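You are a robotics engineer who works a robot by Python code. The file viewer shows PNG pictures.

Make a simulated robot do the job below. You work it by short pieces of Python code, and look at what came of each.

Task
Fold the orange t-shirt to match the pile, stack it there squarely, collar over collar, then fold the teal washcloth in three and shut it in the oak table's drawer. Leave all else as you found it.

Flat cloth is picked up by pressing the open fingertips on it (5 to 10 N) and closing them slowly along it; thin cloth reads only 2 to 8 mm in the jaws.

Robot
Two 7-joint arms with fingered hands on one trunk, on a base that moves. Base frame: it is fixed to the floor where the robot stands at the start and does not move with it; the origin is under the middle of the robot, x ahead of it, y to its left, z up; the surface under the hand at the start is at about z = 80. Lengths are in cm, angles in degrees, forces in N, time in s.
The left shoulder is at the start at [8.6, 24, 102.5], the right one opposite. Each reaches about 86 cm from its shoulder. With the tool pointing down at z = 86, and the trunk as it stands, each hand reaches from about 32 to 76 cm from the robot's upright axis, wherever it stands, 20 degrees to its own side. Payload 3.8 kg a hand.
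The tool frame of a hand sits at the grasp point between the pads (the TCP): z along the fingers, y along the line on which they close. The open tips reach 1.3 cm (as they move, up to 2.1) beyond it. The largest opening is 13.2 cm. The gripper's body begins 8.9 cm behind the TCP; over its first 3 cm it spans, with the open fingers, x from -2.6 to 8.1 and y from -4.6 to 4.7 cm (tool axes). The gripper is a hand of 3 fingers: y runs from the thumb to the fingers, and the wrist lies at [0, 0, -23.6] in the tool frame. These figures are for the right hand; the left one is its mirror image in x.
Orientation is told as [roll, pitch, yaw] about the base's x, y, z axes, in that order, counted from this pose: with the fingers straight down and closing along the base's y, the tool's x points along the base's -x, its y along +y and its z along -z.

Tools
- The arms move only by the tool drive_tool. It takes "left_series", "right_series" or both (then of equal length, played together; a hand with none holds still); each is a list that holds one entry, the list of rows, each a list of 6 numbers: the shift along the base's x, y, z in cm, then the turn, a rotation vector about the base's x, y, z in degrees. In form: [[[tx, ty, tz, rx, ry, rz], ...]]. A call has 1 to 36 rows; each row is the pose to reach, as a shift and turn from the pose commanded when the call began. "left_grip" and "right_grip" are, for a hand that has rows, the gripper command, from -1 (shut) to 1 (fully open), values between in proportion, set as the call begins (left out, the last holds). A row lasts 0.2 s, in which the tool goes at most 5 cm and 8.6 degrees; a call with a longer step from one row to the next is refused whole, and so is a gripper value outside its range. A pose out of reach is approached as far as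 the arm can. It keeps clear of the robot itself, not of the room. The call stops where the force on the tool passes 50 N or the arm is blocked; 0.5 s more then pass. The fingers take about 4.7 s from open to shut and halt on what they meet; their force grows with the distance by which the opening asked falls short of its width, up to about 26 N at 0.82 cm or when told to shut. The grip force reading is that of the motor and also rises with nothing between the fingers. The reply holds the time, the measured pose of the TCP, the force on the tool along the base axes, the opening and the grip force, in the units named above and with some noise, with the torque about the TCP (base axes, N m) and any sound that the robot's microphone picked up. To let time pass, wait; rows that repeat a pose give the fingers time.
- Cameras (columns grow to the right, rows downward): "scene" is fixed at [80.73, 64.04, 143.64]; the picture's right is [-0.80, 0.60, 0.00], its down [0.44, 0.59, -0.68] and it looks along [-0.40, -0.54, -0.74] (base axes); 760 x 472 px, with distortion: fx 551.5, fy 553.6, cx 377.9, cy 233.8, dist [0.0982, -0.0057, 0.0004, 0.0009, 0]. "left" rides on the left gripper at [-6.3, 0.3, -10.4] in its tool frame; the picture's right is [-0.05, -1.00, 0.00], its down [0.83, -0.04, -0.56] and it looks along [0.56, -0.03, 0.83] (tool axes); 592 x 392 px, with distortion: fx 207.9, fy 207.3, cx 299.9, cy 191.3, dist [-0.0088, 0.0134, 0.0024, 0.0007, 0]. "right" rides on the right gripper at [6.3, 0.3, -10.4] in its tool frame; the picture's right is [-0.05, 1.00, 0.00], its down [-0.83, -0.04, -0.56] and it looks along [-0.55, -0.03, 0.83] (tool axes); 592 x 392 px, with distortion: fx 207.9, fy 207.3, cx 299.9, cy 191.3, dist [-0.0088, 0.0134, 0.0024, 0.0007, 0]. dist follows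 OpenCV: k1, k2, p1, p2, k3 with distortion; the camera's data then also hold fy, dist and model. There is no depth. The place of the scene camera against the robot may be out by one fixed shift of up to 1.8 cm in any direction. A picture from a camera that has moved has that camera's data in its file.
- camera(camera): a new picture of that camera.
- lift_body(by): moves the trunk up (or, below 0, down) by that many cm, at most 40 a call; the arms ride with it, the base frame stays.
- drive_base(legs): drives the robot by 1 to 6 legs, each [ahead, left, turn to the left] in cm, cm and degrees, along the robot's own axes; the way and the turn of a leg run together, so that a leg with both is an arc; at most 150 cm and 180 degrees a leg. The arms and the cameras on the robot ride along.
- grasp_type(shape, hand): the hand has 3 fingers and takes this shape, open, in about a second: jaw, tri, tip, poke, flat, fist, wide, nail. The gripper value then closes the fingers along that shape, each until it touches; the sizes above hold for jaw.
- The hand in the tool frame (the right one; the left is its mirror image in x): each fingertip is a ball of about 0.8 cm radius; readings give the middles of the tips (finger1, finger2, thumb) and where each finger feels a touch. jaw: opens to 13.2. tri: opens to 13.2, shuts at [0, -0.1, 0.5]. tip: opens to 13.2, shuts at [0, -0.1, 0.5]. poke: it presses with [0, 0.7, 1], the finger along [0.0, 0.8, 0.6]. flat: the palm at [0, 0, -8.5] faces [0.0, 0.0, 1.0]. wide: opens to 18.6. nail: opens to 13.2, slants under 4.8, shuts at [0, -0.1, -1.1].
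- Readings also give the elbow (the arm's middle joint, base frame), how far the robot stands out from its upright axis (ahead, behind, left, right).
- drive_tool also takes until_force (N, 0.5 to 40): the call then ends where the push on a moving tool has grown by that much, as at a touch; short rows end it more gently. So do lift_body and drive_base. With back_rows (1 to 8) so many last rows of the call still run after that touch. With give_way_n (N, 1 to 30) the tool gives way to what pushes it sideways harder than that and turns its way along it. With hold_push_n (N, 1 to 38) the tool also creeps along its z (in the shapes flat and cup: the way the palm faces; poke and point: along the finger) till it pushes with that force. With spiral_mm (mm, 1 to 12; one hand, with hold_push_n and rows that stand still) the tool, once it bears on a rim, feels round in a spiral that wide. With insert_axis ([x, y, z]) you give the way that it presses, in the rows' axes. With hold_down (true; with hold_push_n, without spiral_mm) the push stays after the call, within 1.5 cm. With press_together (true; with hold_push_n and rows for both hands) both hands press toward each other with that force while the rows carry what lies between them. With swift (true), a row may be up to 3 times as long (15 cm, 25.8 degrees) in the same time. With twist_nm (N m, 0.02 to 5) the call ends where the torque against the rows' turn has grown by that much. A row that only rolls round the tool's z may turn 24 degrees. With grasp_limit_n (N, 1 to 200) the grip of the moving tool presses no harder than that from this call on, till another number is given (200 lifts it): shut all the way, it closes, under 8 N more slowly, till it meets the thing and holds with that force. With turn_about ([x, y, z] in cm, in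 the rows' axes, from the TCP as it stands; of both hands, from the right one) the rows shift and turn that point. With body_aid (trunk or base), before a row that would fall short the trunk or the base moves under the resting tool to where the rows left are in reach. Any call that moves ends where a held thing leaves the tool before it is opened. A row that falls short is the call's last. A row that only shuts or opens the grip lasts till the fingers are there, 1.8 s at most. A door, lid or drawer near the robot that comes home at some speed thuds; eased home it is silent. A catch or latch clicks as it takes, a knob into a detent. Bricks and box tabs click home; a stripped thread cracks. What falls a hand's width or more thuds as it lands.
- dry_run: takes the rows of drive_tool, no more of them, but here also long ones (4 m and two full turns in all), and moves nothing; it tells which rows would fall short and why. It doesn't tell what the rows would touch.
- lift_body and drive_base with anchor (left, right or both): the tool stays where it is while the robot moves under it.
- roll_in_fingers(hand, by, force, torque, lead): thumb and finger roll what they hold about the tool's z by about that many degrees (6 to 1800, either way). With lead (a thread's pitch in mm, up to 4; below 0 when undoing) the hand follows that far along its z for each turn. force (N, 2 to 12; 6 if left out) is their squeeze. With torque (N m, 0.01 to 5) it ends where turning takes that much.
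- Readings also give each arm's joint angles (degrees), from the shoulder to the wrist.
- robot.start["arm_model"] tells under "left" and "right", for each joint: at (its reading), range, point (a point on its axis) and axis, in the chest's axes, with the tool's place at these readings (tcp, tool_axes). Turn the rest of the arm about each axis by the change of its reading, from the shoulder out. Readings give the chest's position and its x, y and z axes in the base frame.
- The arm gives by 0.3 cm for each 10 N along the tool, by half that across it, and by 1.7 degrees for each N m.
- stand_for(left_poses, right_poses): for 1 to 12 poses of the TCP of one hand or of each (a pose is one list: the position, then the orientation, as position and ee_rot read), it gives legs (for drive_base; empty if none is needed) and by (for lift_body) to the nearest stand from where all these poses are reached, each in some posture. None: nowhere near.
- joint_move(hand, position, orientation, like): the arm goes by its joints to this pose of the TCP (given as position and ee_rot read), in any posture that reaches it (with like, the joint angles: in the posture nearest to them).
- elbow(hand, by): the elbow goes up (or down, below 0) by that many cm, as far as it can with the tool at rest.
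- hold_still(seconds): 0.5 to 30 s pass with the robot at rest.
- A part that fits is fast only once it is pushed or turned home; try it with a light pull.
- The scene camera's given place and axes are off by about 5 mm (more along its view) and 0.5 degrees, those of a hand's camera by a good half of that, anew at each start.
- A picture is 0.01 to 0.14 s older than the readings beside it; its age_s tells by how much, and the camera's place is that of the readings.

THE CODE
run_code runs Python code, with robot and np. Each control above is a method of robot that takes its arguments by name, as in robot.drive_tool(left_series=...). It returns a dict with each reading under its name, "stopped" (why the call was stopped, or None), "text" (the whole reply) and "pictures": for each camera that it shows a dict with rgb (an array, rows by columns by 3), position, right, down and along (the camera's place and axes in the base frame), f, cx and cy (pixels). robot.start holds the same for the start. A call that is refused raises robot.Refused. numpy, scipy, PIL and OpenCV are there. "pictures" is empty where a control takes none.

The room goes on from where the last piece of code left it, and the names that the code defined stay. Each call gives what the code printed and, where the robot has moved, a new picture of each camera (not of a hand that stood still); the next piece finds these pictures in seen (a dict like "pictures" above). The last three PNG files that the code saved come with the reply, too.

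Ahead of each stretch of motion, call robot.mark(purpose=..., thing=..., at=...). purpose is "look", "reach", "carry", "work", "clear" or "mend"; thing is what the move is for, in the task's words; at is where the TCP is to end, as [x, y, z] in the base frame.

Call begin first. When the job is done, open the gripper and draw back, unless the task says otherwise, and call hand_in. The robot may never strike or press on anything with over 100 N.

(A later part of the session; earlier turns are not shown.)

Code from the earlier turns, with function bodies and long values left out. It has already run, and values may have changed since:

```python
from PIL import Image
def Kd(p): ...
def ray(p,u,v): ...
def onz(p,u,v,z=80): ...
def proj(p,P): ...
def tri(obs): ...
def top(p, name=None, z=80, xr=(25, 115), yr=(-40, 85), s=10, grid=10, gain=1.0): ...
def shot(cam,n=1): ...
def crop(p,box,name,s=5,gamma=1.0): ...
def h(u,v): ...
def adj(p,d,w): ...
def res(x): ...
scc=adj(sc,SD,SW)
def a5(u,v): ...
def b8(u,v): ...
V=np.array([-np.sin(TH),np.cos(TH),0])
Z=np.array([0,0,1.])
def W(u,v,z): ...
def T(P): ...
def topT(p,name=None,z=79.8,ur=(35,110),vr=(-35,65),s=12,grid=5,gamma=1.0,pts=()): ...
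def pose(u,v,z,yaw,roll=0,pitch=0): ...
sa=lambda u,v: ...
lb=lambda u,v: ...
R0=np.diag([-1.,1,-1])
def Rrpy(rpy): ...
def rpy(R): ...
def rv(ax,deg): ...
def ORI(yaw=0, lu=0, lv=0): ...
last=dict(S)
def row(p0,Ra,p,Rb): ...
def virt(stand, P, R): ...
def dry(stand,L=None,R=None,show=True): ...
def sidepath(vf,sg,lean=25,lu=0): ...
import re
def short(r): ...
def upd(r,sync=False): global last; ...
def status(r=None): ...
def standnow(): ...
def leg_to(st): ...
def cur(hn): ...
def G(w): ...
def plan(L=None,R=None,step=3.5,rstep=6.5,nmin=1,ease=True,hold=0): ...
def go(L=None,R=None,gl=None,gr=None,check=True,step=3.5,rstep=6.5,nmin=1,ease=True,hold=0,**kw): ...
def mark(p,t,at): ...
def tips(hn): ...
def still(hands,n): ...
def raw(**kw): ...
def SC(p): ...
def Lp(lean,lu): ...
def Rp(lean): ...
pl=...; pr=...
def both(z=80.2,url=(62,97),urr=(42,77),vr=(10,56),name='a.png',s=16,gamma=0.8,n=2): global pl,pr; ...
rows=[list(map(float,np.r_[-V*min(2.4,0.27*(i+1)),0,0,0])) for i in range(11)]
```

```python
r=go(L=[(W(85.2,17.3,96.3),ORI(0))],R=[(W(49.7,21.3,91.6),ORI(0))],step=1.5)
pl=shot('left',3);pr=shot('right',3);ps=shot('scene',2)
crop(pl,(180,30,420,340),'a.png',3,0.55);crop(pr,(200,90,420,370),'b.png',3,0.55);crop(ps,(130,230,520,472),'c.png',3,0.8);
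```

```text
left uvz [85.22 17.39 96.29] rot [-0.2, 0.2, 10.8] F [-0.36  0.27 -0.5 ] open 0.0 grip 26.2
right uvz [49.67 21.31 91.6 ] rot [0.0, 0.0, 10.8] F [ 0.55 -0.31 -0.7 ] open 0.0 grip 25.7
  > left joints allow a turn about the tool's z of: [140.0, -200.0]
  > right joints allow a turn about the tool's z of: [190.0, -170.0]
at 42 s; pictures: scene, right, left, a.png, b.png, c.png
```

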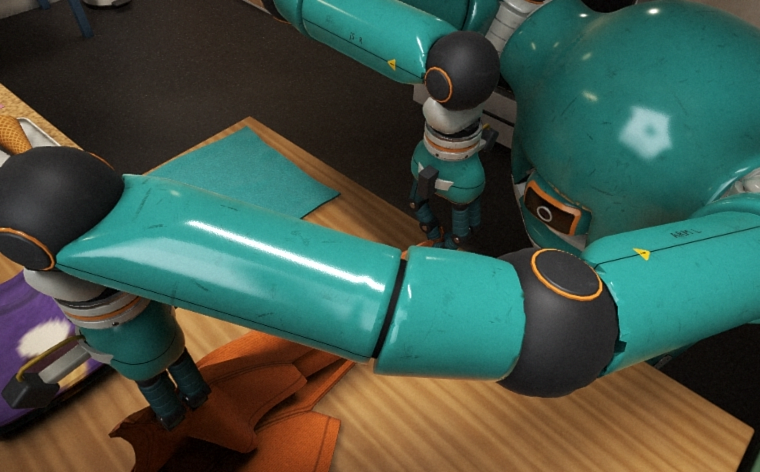

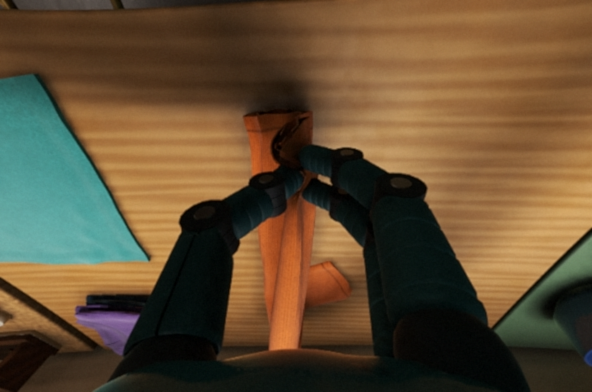

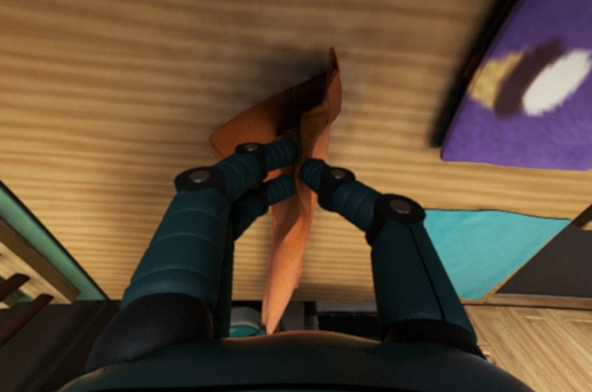

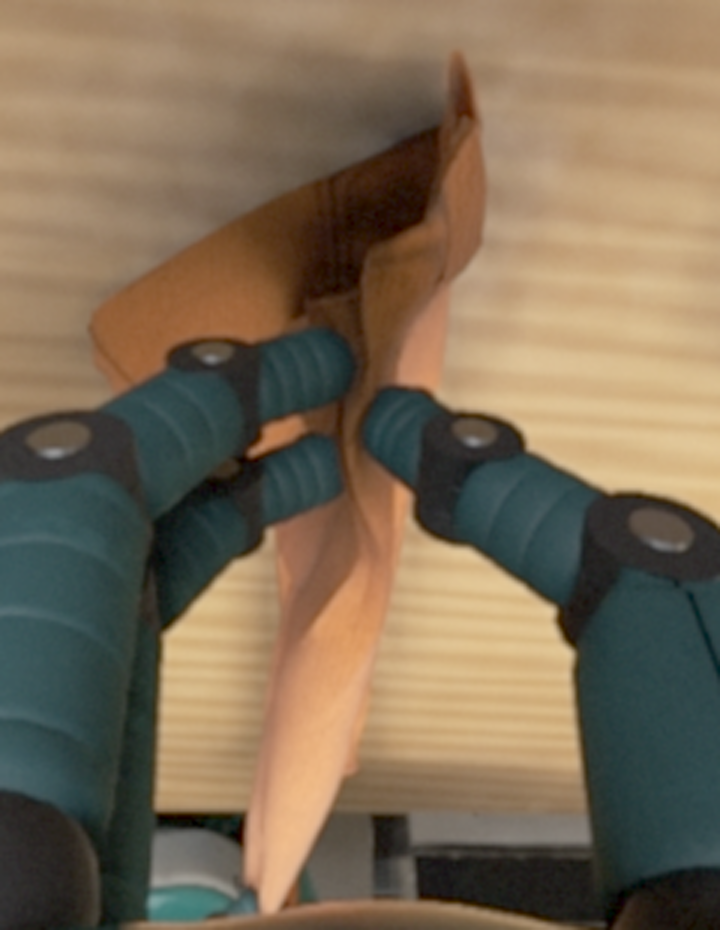

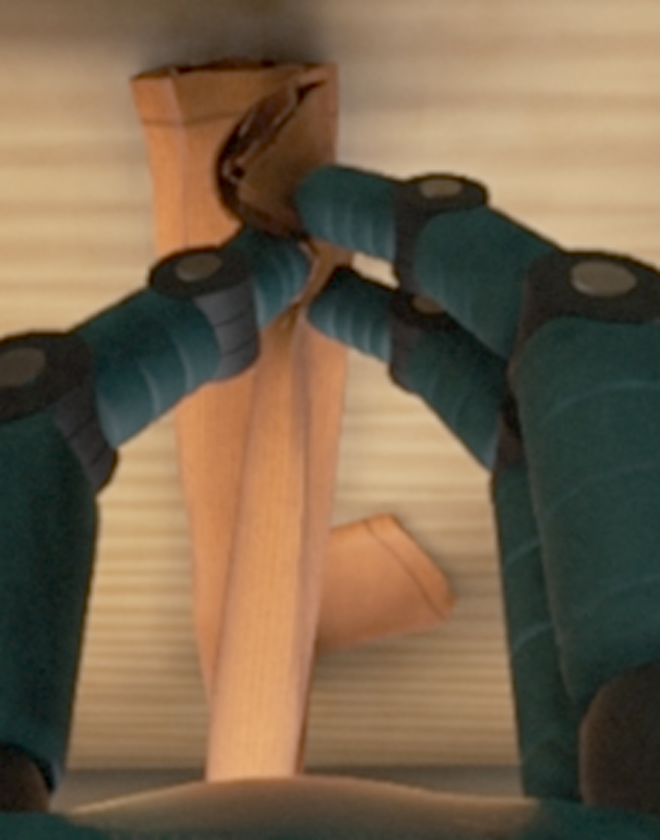

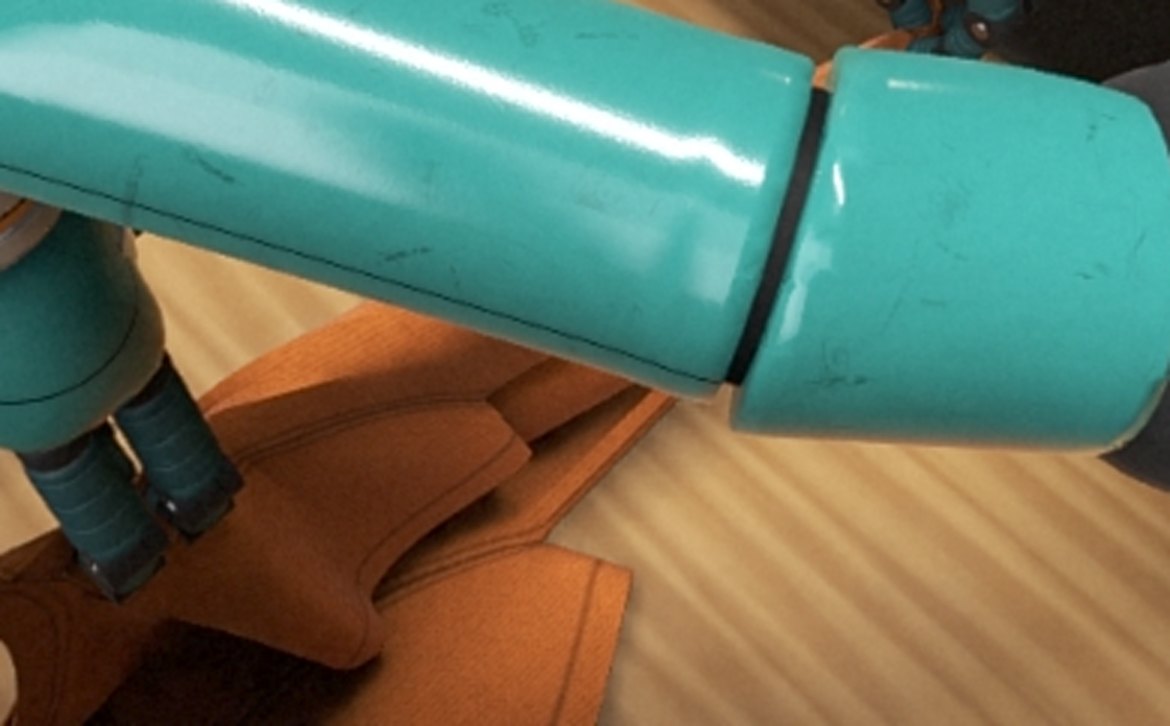

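```python
X,e=tri([(SC(ps),245,452.5),(pl,281.5,130)]);print(T(X),e)
for z in(80,81,82,83,84):print(z,T(onz(SC(ps),245,452.5,z)),T(onz(pl,281.5,130,z)))
print('first sleeve',T(onz(SC(ps),340.5,420.5,80)),T(onz(pl,209,140,80)),T(onz(pr,352,290,80)),'hem fold',T(onz(pr,244,116,80.6)))
```

```text
[82.1  19.58 78.94] [0.59, 0.59]
80 [81.69 19.78 80.  ] [83.01 19.69 80.  ]
81 [81.82 20.22 81.  ] [83.33 19.63 81.  ]
82 [81.95 20.66 82.  ] [83.65 19.56 82.  ]
83 [82.09 21.09 83.  ] [83.97 19.49 83.  ]
84 [82.22 21.53 84.  ] [84.28 19.42 84.  ]
first sleeve [71.89 25.23 80.  ] [81.18 29.31 80.  ] [80.7 29.5 80. ] hem fold [48.36 15.76 80.6 ]
at 42 s; pictures: none, as the robot has not moved
```

```python
mark('work','orange t-shirt',W(85.5,32.4,82.3))
ln=16
L=[(W(85.1,18.6,96.8),ORI(0)),(W(85.2,21,95.6),ORI(0,0,.1*ln)),(W(85.3,23.3,92.6),ORI(0,0,.25*ln)),(W(85.4,26.8,88.2),ORI(0,0,.5*ln)),(W(85.5,30.2,84.2),ORI(0,0,.85*ln)),(W(85.5,32.4,82.3),ORI(0,0,ln))]
R=[(W(49.7,22,91.6),ORI(0)),(W(49.6,23.4,90.8),ORI(0,0,.1*ln)),(W(49.5,25,89.2),ORI(0,0,.25*ln)),(W(49.4,27.6,86.6),ORI(0,0,.5*ln)),(W(49.4,30.3,83.9),ORI(0,0,.85*ln)),(W(49.4,32.2,82.5),ORI(0,0,ln))]
r=go(L,R,step=1.5)
both(z=80.6,vr=(5,51))
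```

```text
left uvz [85.55 32.38 82.26] rot [-15.8, 0.0, 10.7] F [0.02 0.1  0.  ] open 0.0 grip 25.4
right uvz [49.39 32.17 82.48] rot [-15.7, 0.2, 10.9] F [ 0.72  0.07 -0.5 ] open 0.0 grip 26.3
  > left joints allow a turn about the tool's z of: [140.0, -210.0]
  > right joints allow a turn about the tool's z of: [180.0, -180.0]
at 47 s; pictures: scene, right, left, a.png
```

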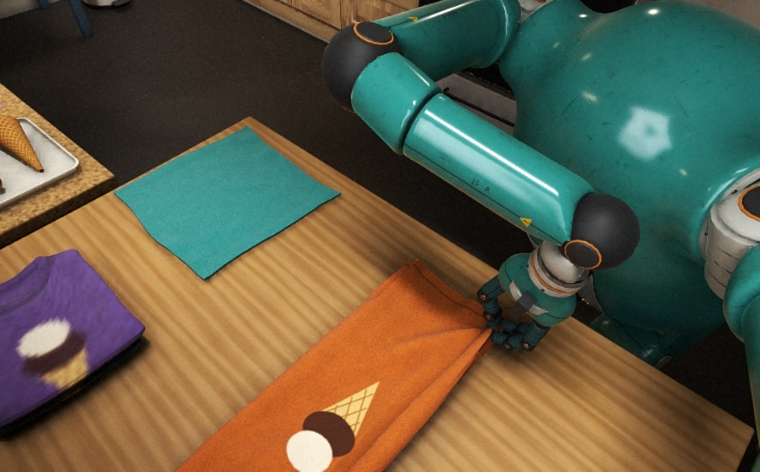

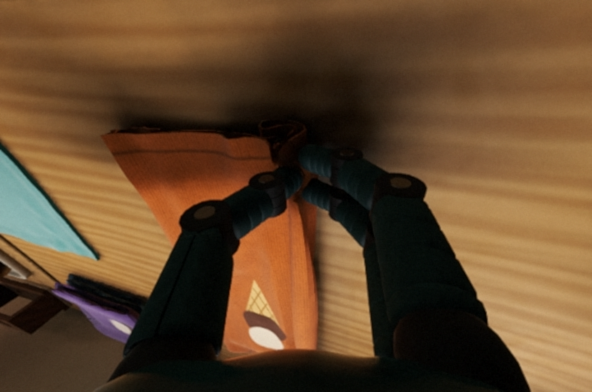

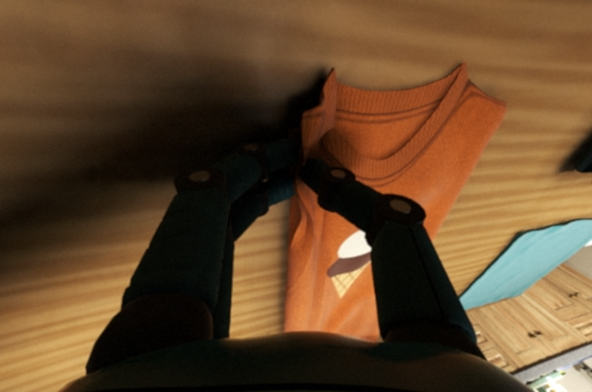

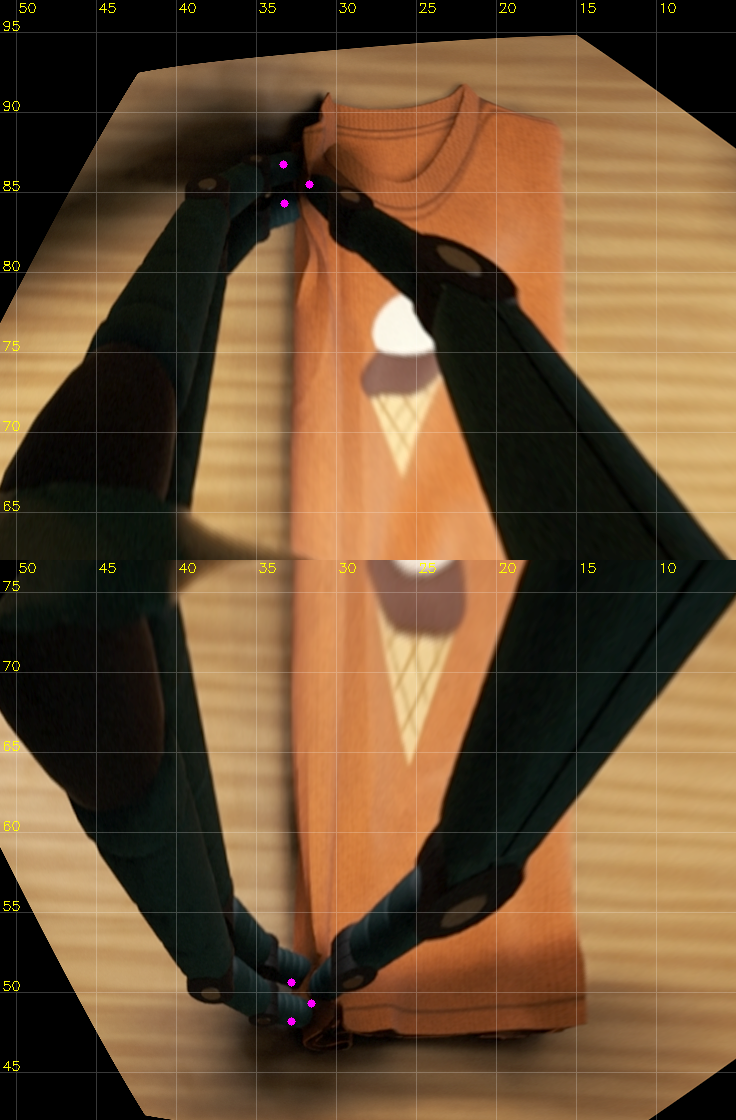

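```python
pl=shot('left',5);pr=shot('right',5);ps=shot('scene',3)
crop(pl,(220,40,420,260),'a.png',4,0.45);crop(pr,(90,90,370,260),'b.png',4,0.45);crop(ps,(170,240,560,472),'c.png',3,0.8);
```

```text
at 47 s; pictures: a.png, b.png, c.png
```

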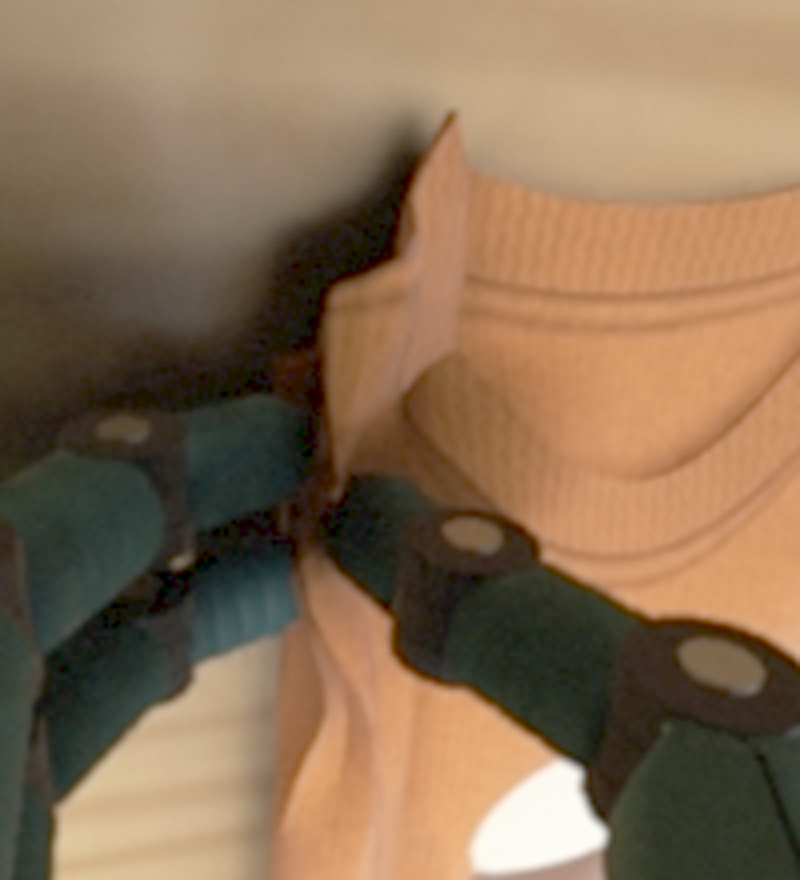

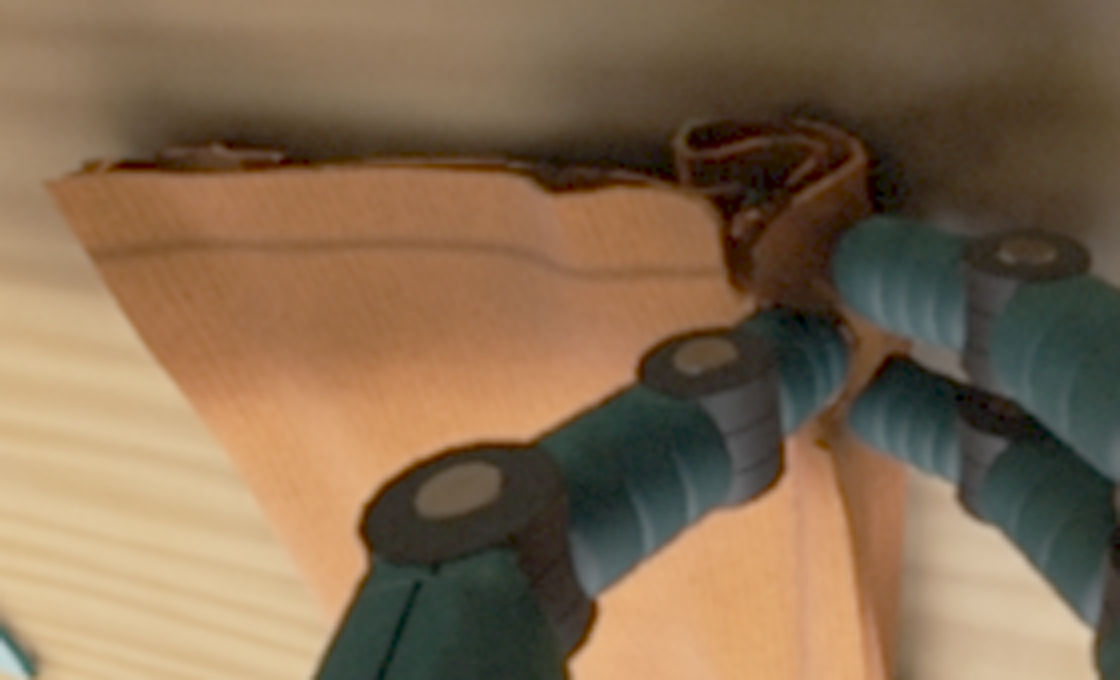

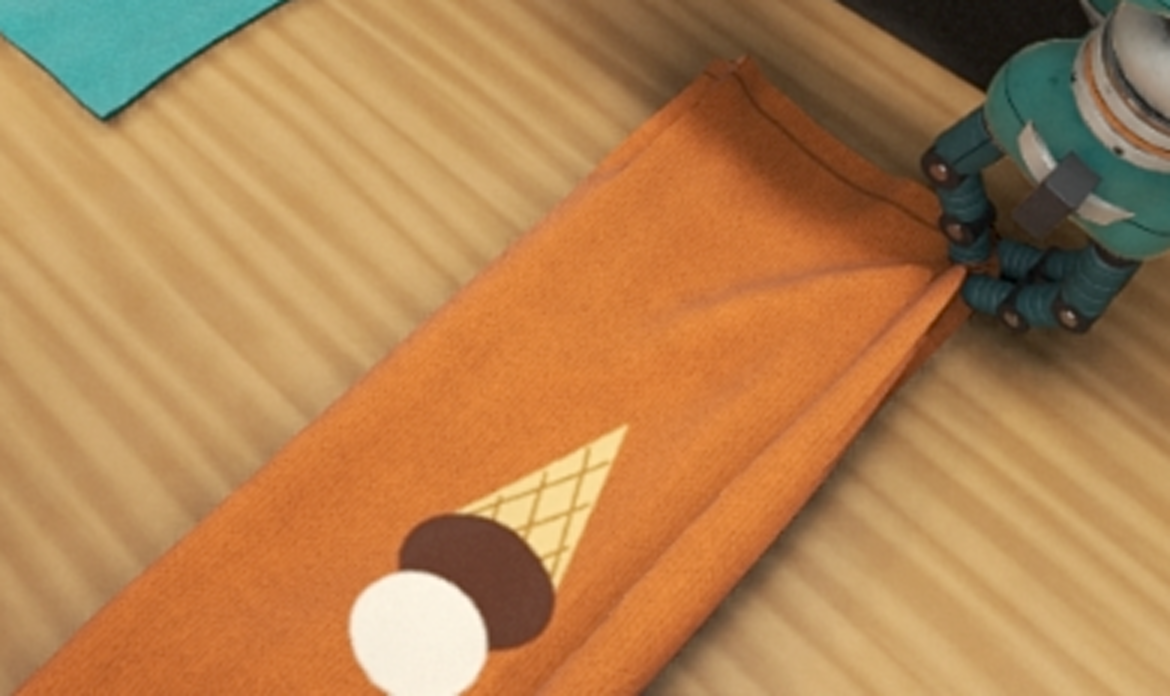

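```python
mark('clear','orange t-shirt',W(85.5,35.6,83.2))
r=go(L=[(W(85.5,35.7,83.0),ORI(0,0,15))],R=[(W(49.4,35.5,83.2),ORI(0,0,15))],gl=4.6,gr=4.6,nmin=8,ease=False)
both(z=80.6,vr=(5,51))
```

```text
left uvz [85.51 35.64 82.98] rot [-15.0, -0.1, 10.7] F [ 0.22  0.06 -0.1 ] open 4.7 grip 0.0
right uvz [49.45 35.52 83.2 ] rot [-15.4, -0.2, 10.8] F [ 0.04  0.2  -0.4 ] open 4.7 grip 0.1
  > left joints allow a turn about the tool's z of: [140.0, -210.0]
  > right joints allow a turn about the tool's z of: [180.0, -180.0]
at 49 s; pictures: scene, right, left, a.png
```

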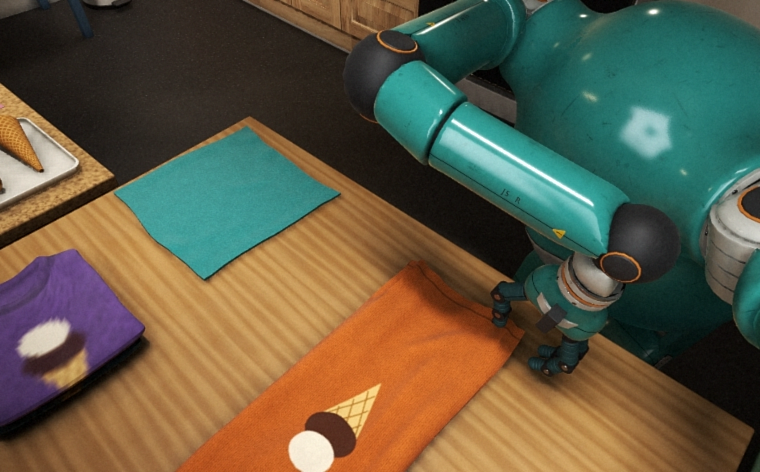

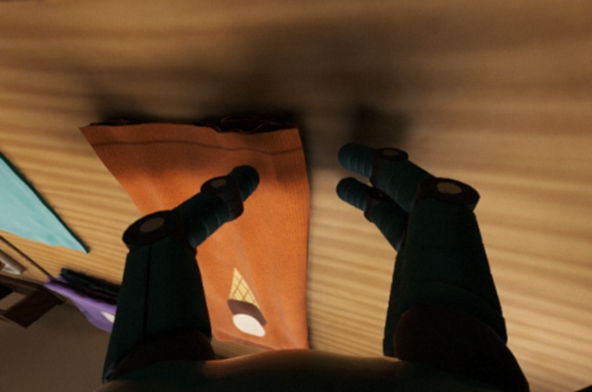

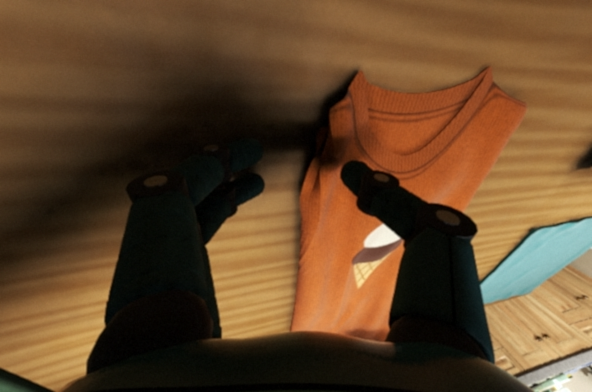

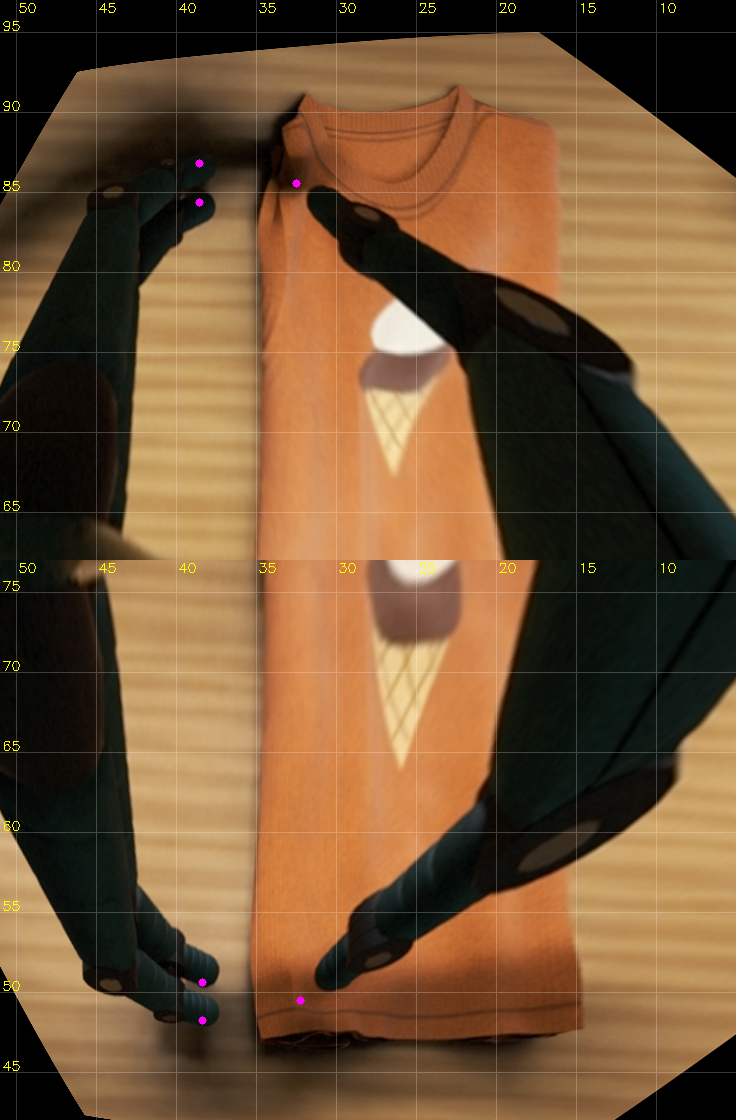

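```python
pl=shot('left',8);pr=shot('right',5);ps=shot('scene',3)
crop(pl,(270,50,540,260),'a.png',4,0.45);crop(pr,(60,90,340,260),'b.png',4,0.45);crop(ps,(170,240,560,472),'c.png',3,0.8);
X,e=tri([(SC(ps),380.5,383),(pl,358,289),(pr,236,267)]);print('cone tip',T(X),e)
X,e=tri([(SC(ps),310.5,450),(pr,249,324.5)]);print('scoop',T(X),e)
```

```text
cone tip [65.15 25.44 79.74] [0.09, 0.11, 0.08]
scoop [76.87 25.59 81.35] [0.01, 0.01]
at 49 s; pictures: a.png, b.png, c.png
```

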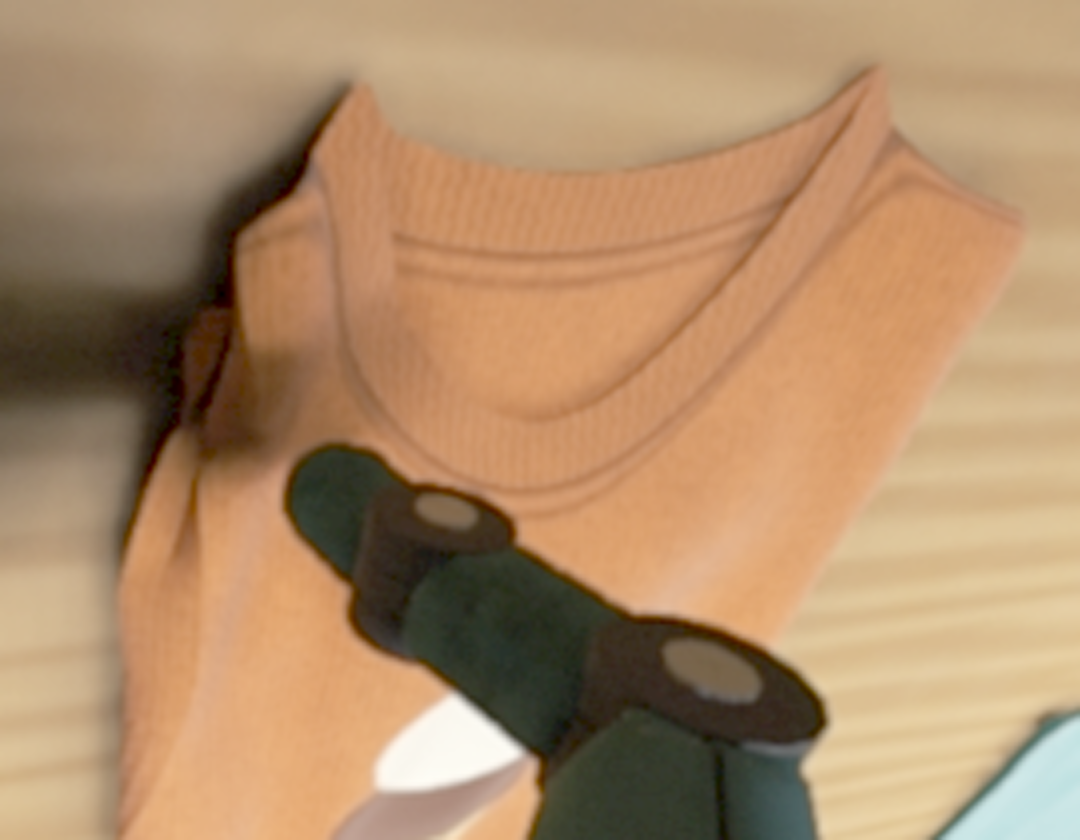

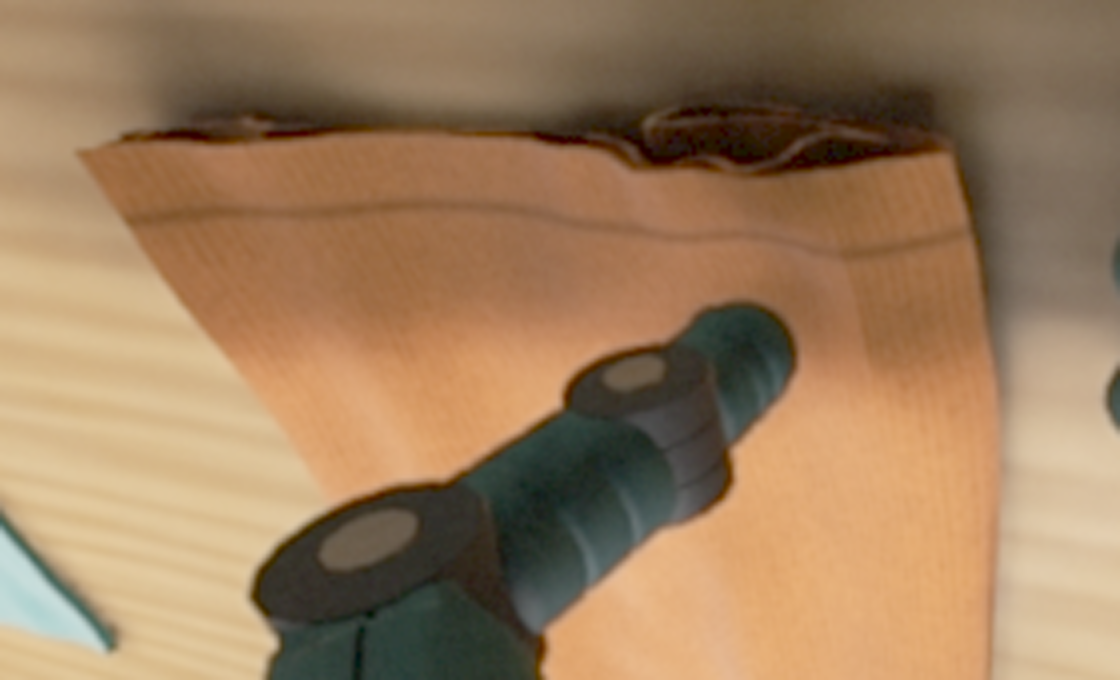

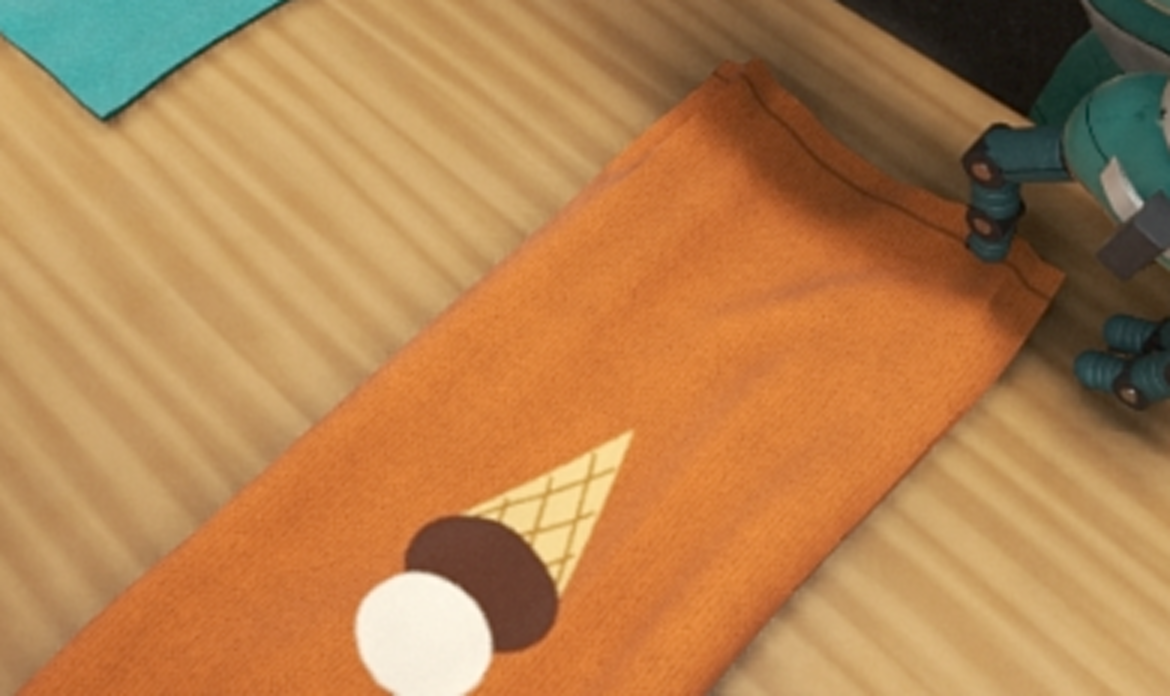

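```python
sn=tuple(standnow());print(sn)
for u,z in[(97,83),(99,83),(101,83),(92,104),(95,104),(98,104)]:
    r=dry(None,[(W(u,35,z),ORI(0))],None,False);print(u,z,r['text'].split('\n')[0][:260])
# belly profile from the start picture
for nm,uv,yy in[('plate bottom L',(515,163),6),('plate bottom L',(515,163),9),('lip centre',(456,107),0),('plate mid',(470,133),0)]:
    o=scc['position'];d=ray(scc,*uv);print(nm,o+d*(yy-o[1])/d[1])
```

```text
(np.float64(20.060041831189384), np.float64(33.88467974957019), np.float64(-25.4))
97 83 every row is in reach
99 83 left hand would fall short: row 1 (row 1: the arm would meet the other arm; short by 0.6 cm and 1.0 degrees; the last pose is in reach with the trunk moved by -10.0 cm; with body_aid the robot looks for a place from which the rows are in reach)
101 83 left hand would fall short: row 1 (row 1: the arm would meet the other arm; short by 2.3 cm and 2.0 degrees; no clear posture reaches the last pose from here; it does with the base 10.0 cm ahead and 0.0 to the left; it does with the tool turned by [6.0, -29.0,
92 104 every row is in reach
95 104 left hand would fall short: row 1 (row 1: the arm is stretched; short by 1.2 cm and 1.0 degrees; no clear posture reaches the last pose from here; it does with the base 10.0 cm ahead and 0.0 to the left; it does with the tool turned by [3.0, -15.0, 0.0] degree
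98 104 left hand would fall short: row 1 (row 1: the arm is stretched; short by 4.4 cm and 3.0 degrees; no clear posture reaches the last pose from here; it does with the base 10.0 cm ahead and 0.0 to the left; it does with the tool turned by [6.0, -29.0, 0.0] degree
plate bottom L [-2.12  6.   63.38]
plate bottom L [ 2.16  9.   67.57]
lip centre [12.61  0.   80.86]
plate mid [ 7.39  0.   72.3 ]
at 49 s; pictures: scene
```

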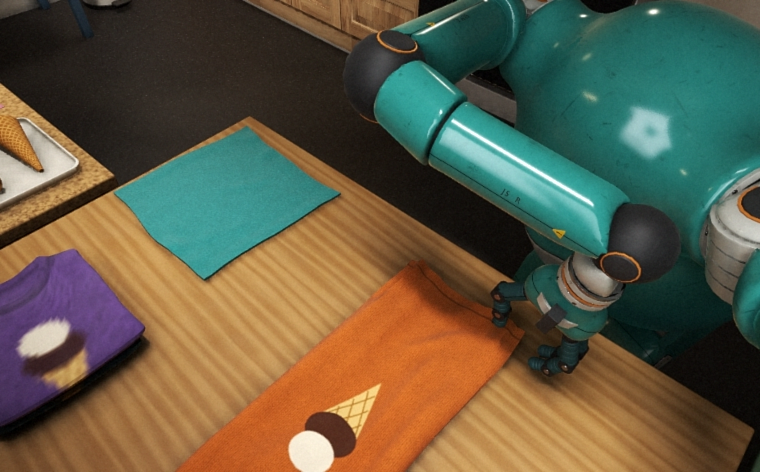

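```python
bx,by,bh=last['robot x, y, heading'];A=rv(Z,bh);B=np.array([bx,by,0])
for z in(75,83,95,104,115):
    out=[]
    for x in(58,62,65,68,71,74,77):
        r=dry(None,[(B+A@np.array([x,30,z]),A@R0)],None,False);t=r['text'].split('\n')[0]
        m=re.search(r'trunk moved by ([-\d.]+)',t);s=re.search(r'short by ([\d.]+)',t)
        out.append(f"{x}:{'ok' if not s else s.group(1)+('/T'+m.group(1) if m else '')}")
    print(z,out)
```

```text
75 ['58:ok', '62:ok', '65:ok', '68:ok', '71:0.8/T-5.0', '74:3.7/T-25.0', '77:6.5/T-15.0']
83 ['58:ok', '62:ok', '65:ok', '68:ok', '71:0.8/T-10.0', '74:3.4', '77:6.1']
95 ['58:ok', '62:ok', '65:ok', '68:ok', '71:2.6', '74:5.4', '77:8.2']
104 ['58:ok', '62:ok', '65:ok', '68:2.2', '71:5.7', '74:8.6', '77:11.4']
115 ['58:ok', '62:0.8/T5.0', '65:4.5', '68:8.2', '71:11.4', '74:14.3', '77:17.1']
at 49 s; pictures: scene
```

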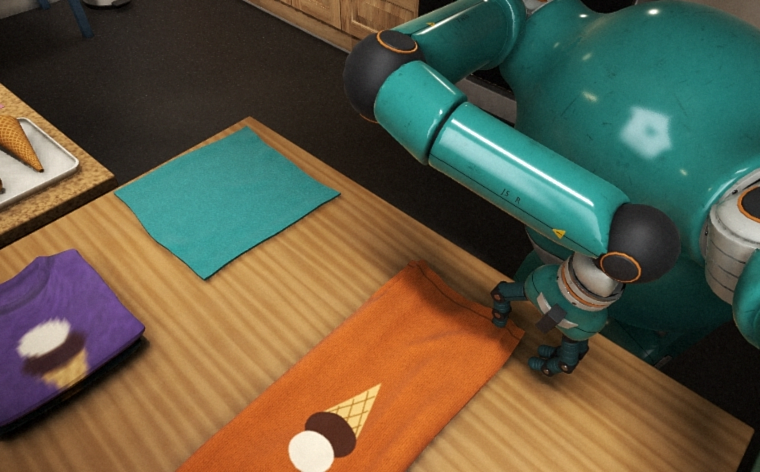

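```python
def shoulder(st,sg):
    A=rv(Z,st[2]+10.7);return W(st[0],st[1],0)+A@np.array([8.6,24*sg,102.5])
def need(st,sg,P,lvs):
    best=(99,None)
    for lv in lvs:
        for lu in range(0,-45,-1):
            w=P-23.6*ORI(0,lu,lv)[:,2]
            if np.linalg.norm(w-shoulder(st,sg))<61.0:
                if -lu<best[0]:best=(-lu,lv)
                break
    return best
res_=[]
for hd in(0,-5,-10,-15,-20,-25):
  for v0 in range(-20,3,2):
    st=(24.5,v0,hd)
    n=[need(st,1,W(95.7,-21.5,103.5),(20,35)),need(st,1,W(95.7,-2,85.5),(10,25,35)),need(st,-1,W(83.2,-21.5,103.5),(-15,0)),need(st,-1,W(83.2,-2,85.5),(8,))]
    res_.append((max(a for a,b in n),st,n))
for a in sorted(res_,key=lambda a:a[0])[:10]:print(a)
```

```text
(12, (24.5, 0, -20), [(12, 35), (0, 10), (7, -15), (11, 8)])
(13, (24.5, -4, -15), [(13, 35), (0, 10), (2, -15), (11, 8)])
(14, (24.5, -8, -10), [(14, 35), (0, 10), (0, -15), (11, 8)])
(14, (24.5, -6, -15), [(10, 35), (0, 10), (2, -15), (14, 8)])
(14, (24.5, -2, -20), [(9, 35), (0, 10), (7, -15), (14, 8)])
(14, (24.5, 2, -25), [(8, 35), (0, 10), (12, -15), (14, 8)])
(15, (24.5, -10, -10), [(12, 35), (0, 10), (0, -15), (15, 8)])
(15, (24.5, -2, -15), [(15, 35), (0, 10), (2, -15), (8, 8)])
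(15, (24.5, 2, -20), [(15, 35), (0, 10), (7, -15), (9, 8)])
(16, (24.5, -14, -5), [(15, 35), (0, 25), (0, -15), (16, 8)])
at 49 s; pictures: none, as the robot has not moved
```

```python
La=[(W(85,36.5,87),ORI(8,0,12)),(W(78,36,91),ORI(45,0,6)),(W(69.2,32,86),ORI(90))]
Ra=[(W(50,34,87),ORI(8,0,12)),(W(58,23,91),ORI(45,0,4)),(W(69.2,19,86),ORI(90))]
def ridge(cu,cv,z,yaw,half=6.5,lL=(0,0),lR=(0,0)):
    d=np.array([np.cos(np.radians(yaw)),np.sin(np.radians(yaw))])*half
    return (W(cu+d[0],cv+d[1],z),ORI(yaw,*lL)),(W(cu-d[0],cv-d[1],z),ORI(yaw,*lR))
seq=[ridge(69.2,25.5,81.5,90),ridge(69.2,25.5,105.5,90)]
print(short(dry(None,La+[a for a,b in seq],Ra+[b for a,b in seq],False)))
for st in[(24.5,-4,-15),(24.5,-2,-15),(24.5,0,-20)]:
  for lu in(-14,-18):
    seq=[ridge(70,-10,105.5,60),ridge(80,-17,106,30,6.5,(lu/2,15),(lu/2,-5)),ridge(89.2,-22.5,105,-2,6.5,(lu-3,32),(lu,-5)),ridge(89.3,-20,102,-2,6.5,(lu,30),(lu,-5)),ridge(89.5,-11,93.5,-2,6.5,(lu,25),(lu,2)),ridge(89.8,-2,85.5,-2,6.5,(lu,18),(lu,10)),ridge(89.8,1.5,86.5,-2,6.5,(lu,18),(lu-3,10))]
    print(st,lu,short(dry(st,[a for a,b in seq],[b for a,b in seq],False)))
```

```text
OK
(24.5, -4, -15) -14 OK
(24.5, -4, -15) -18 OK
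(24.5, -2, -15) -14 OK
(24.5, -2, -15) -18 OK
(24.5, 0, -20) -14 OK
(24.5, 0, -20) -18 OK
at 49 s; pictures: scene
```

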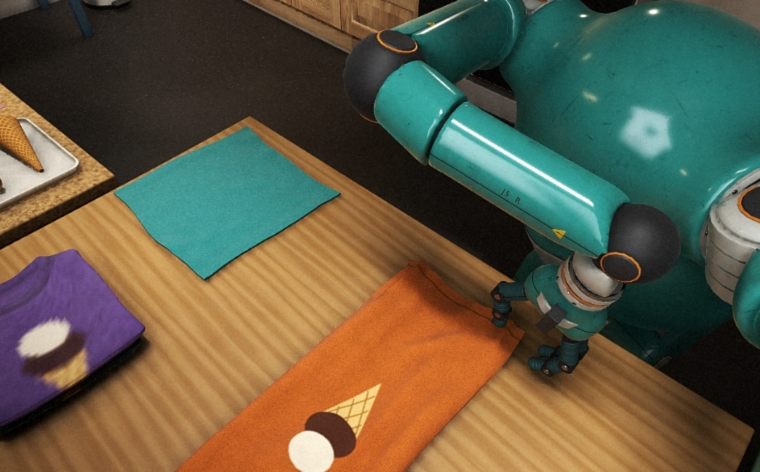

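```python
mark('reach','orange t-shirt',W(69.2,32,82))
r=go(La,Ra,gl=5.6,gr=5.6,rstep=7.5)
pl=shot('left',2);pr=shot('right',2)
a=topT(pl,None,z=80.6,ur=(42,96),vr=(8,44),s=16,gamma=0.8,pts=[t[:2] for t in tips('left')+tips('right')])
b=topT(pr,None,z=80.6,ur=(42,96),vr=(8,44),s=16,gamma=0.8,pts=[t[:2] for t in tips('left')+tips('right')])
Image.fromarray(np.hstack([a,b])).save('a.png')
```

```text
left uvz [69.11 32.06 86.06] rot [-0.2, 0.0, 100.5] F [0.22 0.06 0.2 ] open 5.61 grip 0.1
right uvz [69.19 19.03 86.  ] rot [0.2, 0.2, 100.4] F [ 0.02  0.1  -0.5 ] open 5.56 grip 0.2
  > left joints allow a turn about the tool's z of: [260.0, -80.0]
  > right joints allow a turn about the tool's z of: [300.0, -40.0]
at 52 s; pictures: scene, right, left, a.png
```

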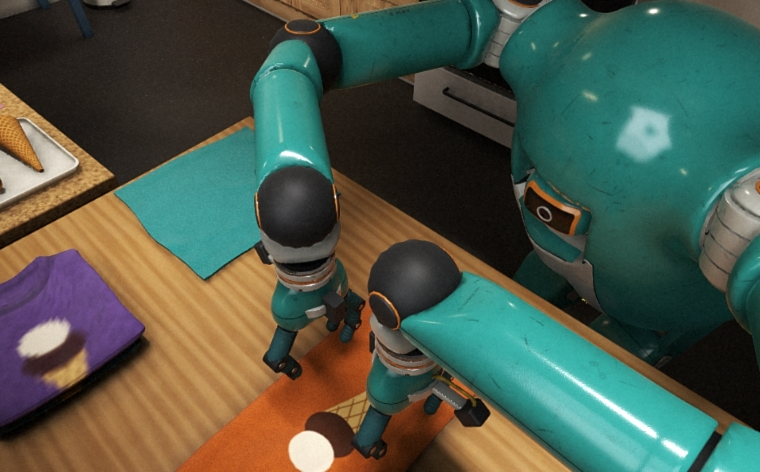

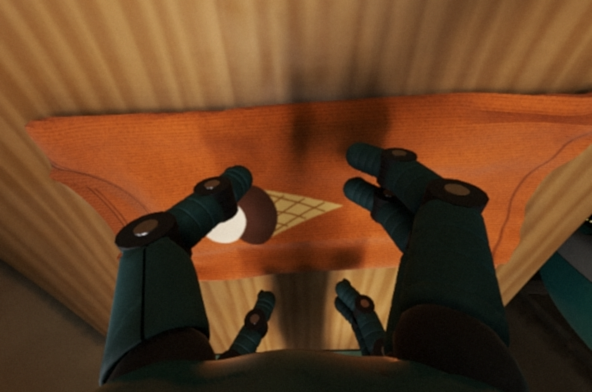

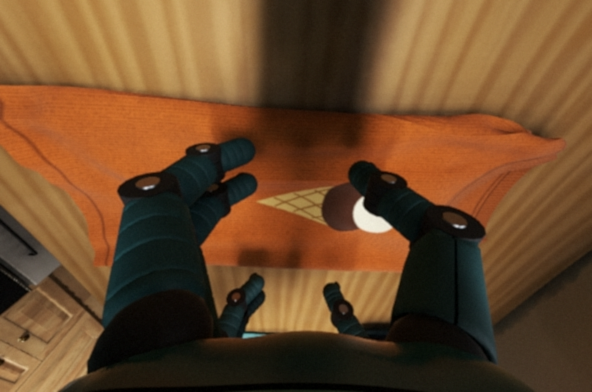

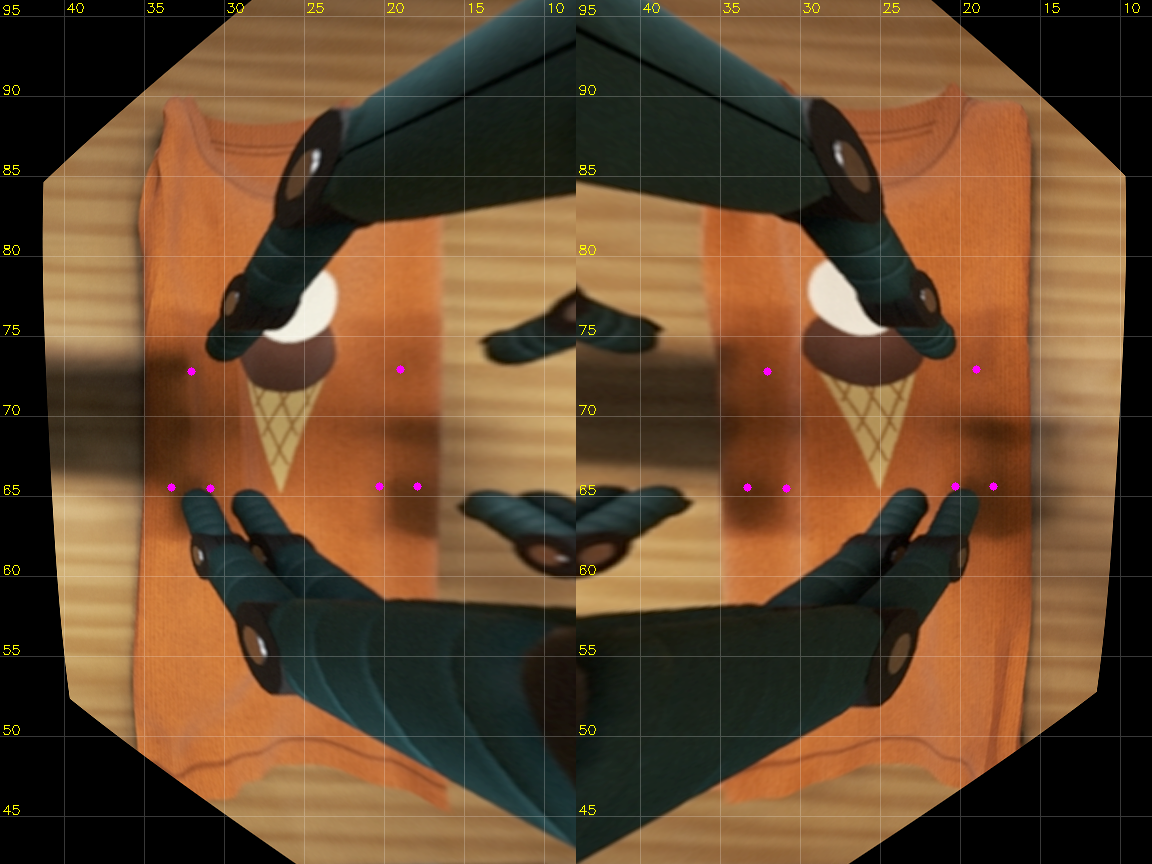

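```python
r=go(L=[(W(68.6,31.9,82.3),ORI(90))],R=[(W(68.6,19.0,82.3),ORI(90))],step=1.6)
r=raw(**still(['left','right'],6),hold_push_n=8)
mark('work','orange t-shirt',W(68.6,31.9,81.3))
r=raw(**still(['left','right'],13),hold_push_n=8,left_grip=-1,right_grip=-1)
pl=shot('left',3);pr=shot('right',3)
crop(pl,(150,70,450,300),'a.png',3,0.5);crop(pr,(150,70,450,300),'b.png',3,0.5);
```

```text
left uvz [68.63 31.9  82.32] rot [0.2, 0.2, 100.8] F [ 0.1  -0.02  0.2 ] open 5.61 grip 0.0
right uvz [68.52 18.98 82.3 ] rot [0.1, 0.3, 100.9] F [ 0.37 -0.17 -0.2 ] open 5.56 grip 0.0
  > left joints allow a turn about the tool's z of: [260.0, -70.0]
  > right joints allow a turn about the tool's z of: [300.0, -40.0]
left uvz [68.61 31.88 81.45] rot [0.1, 0.3, 100.9] F [0.6  2.12 8.7 ] open 5.46 grip 0.1
right uvz [68.54 19.04 81.42] rot [0.1, 0.2, 100.8] F [ 0.19 -1.16  9.2 ] open 5.61 grip 0.1
left uvz [68.61 31.78 81.44] rot [0.0, 0.4, 100.9] F [-0.6 -0.5  8.5] open 0.34 grip 25.9
right uvz [68.58 19.07 81.42] rot [-0.3, 0.0, 100.9] F [0.03 0.71 7.2 ] open 0.57 grip 26.1
at 63 s; pictures: scene, right, left, a.png, b.png
```

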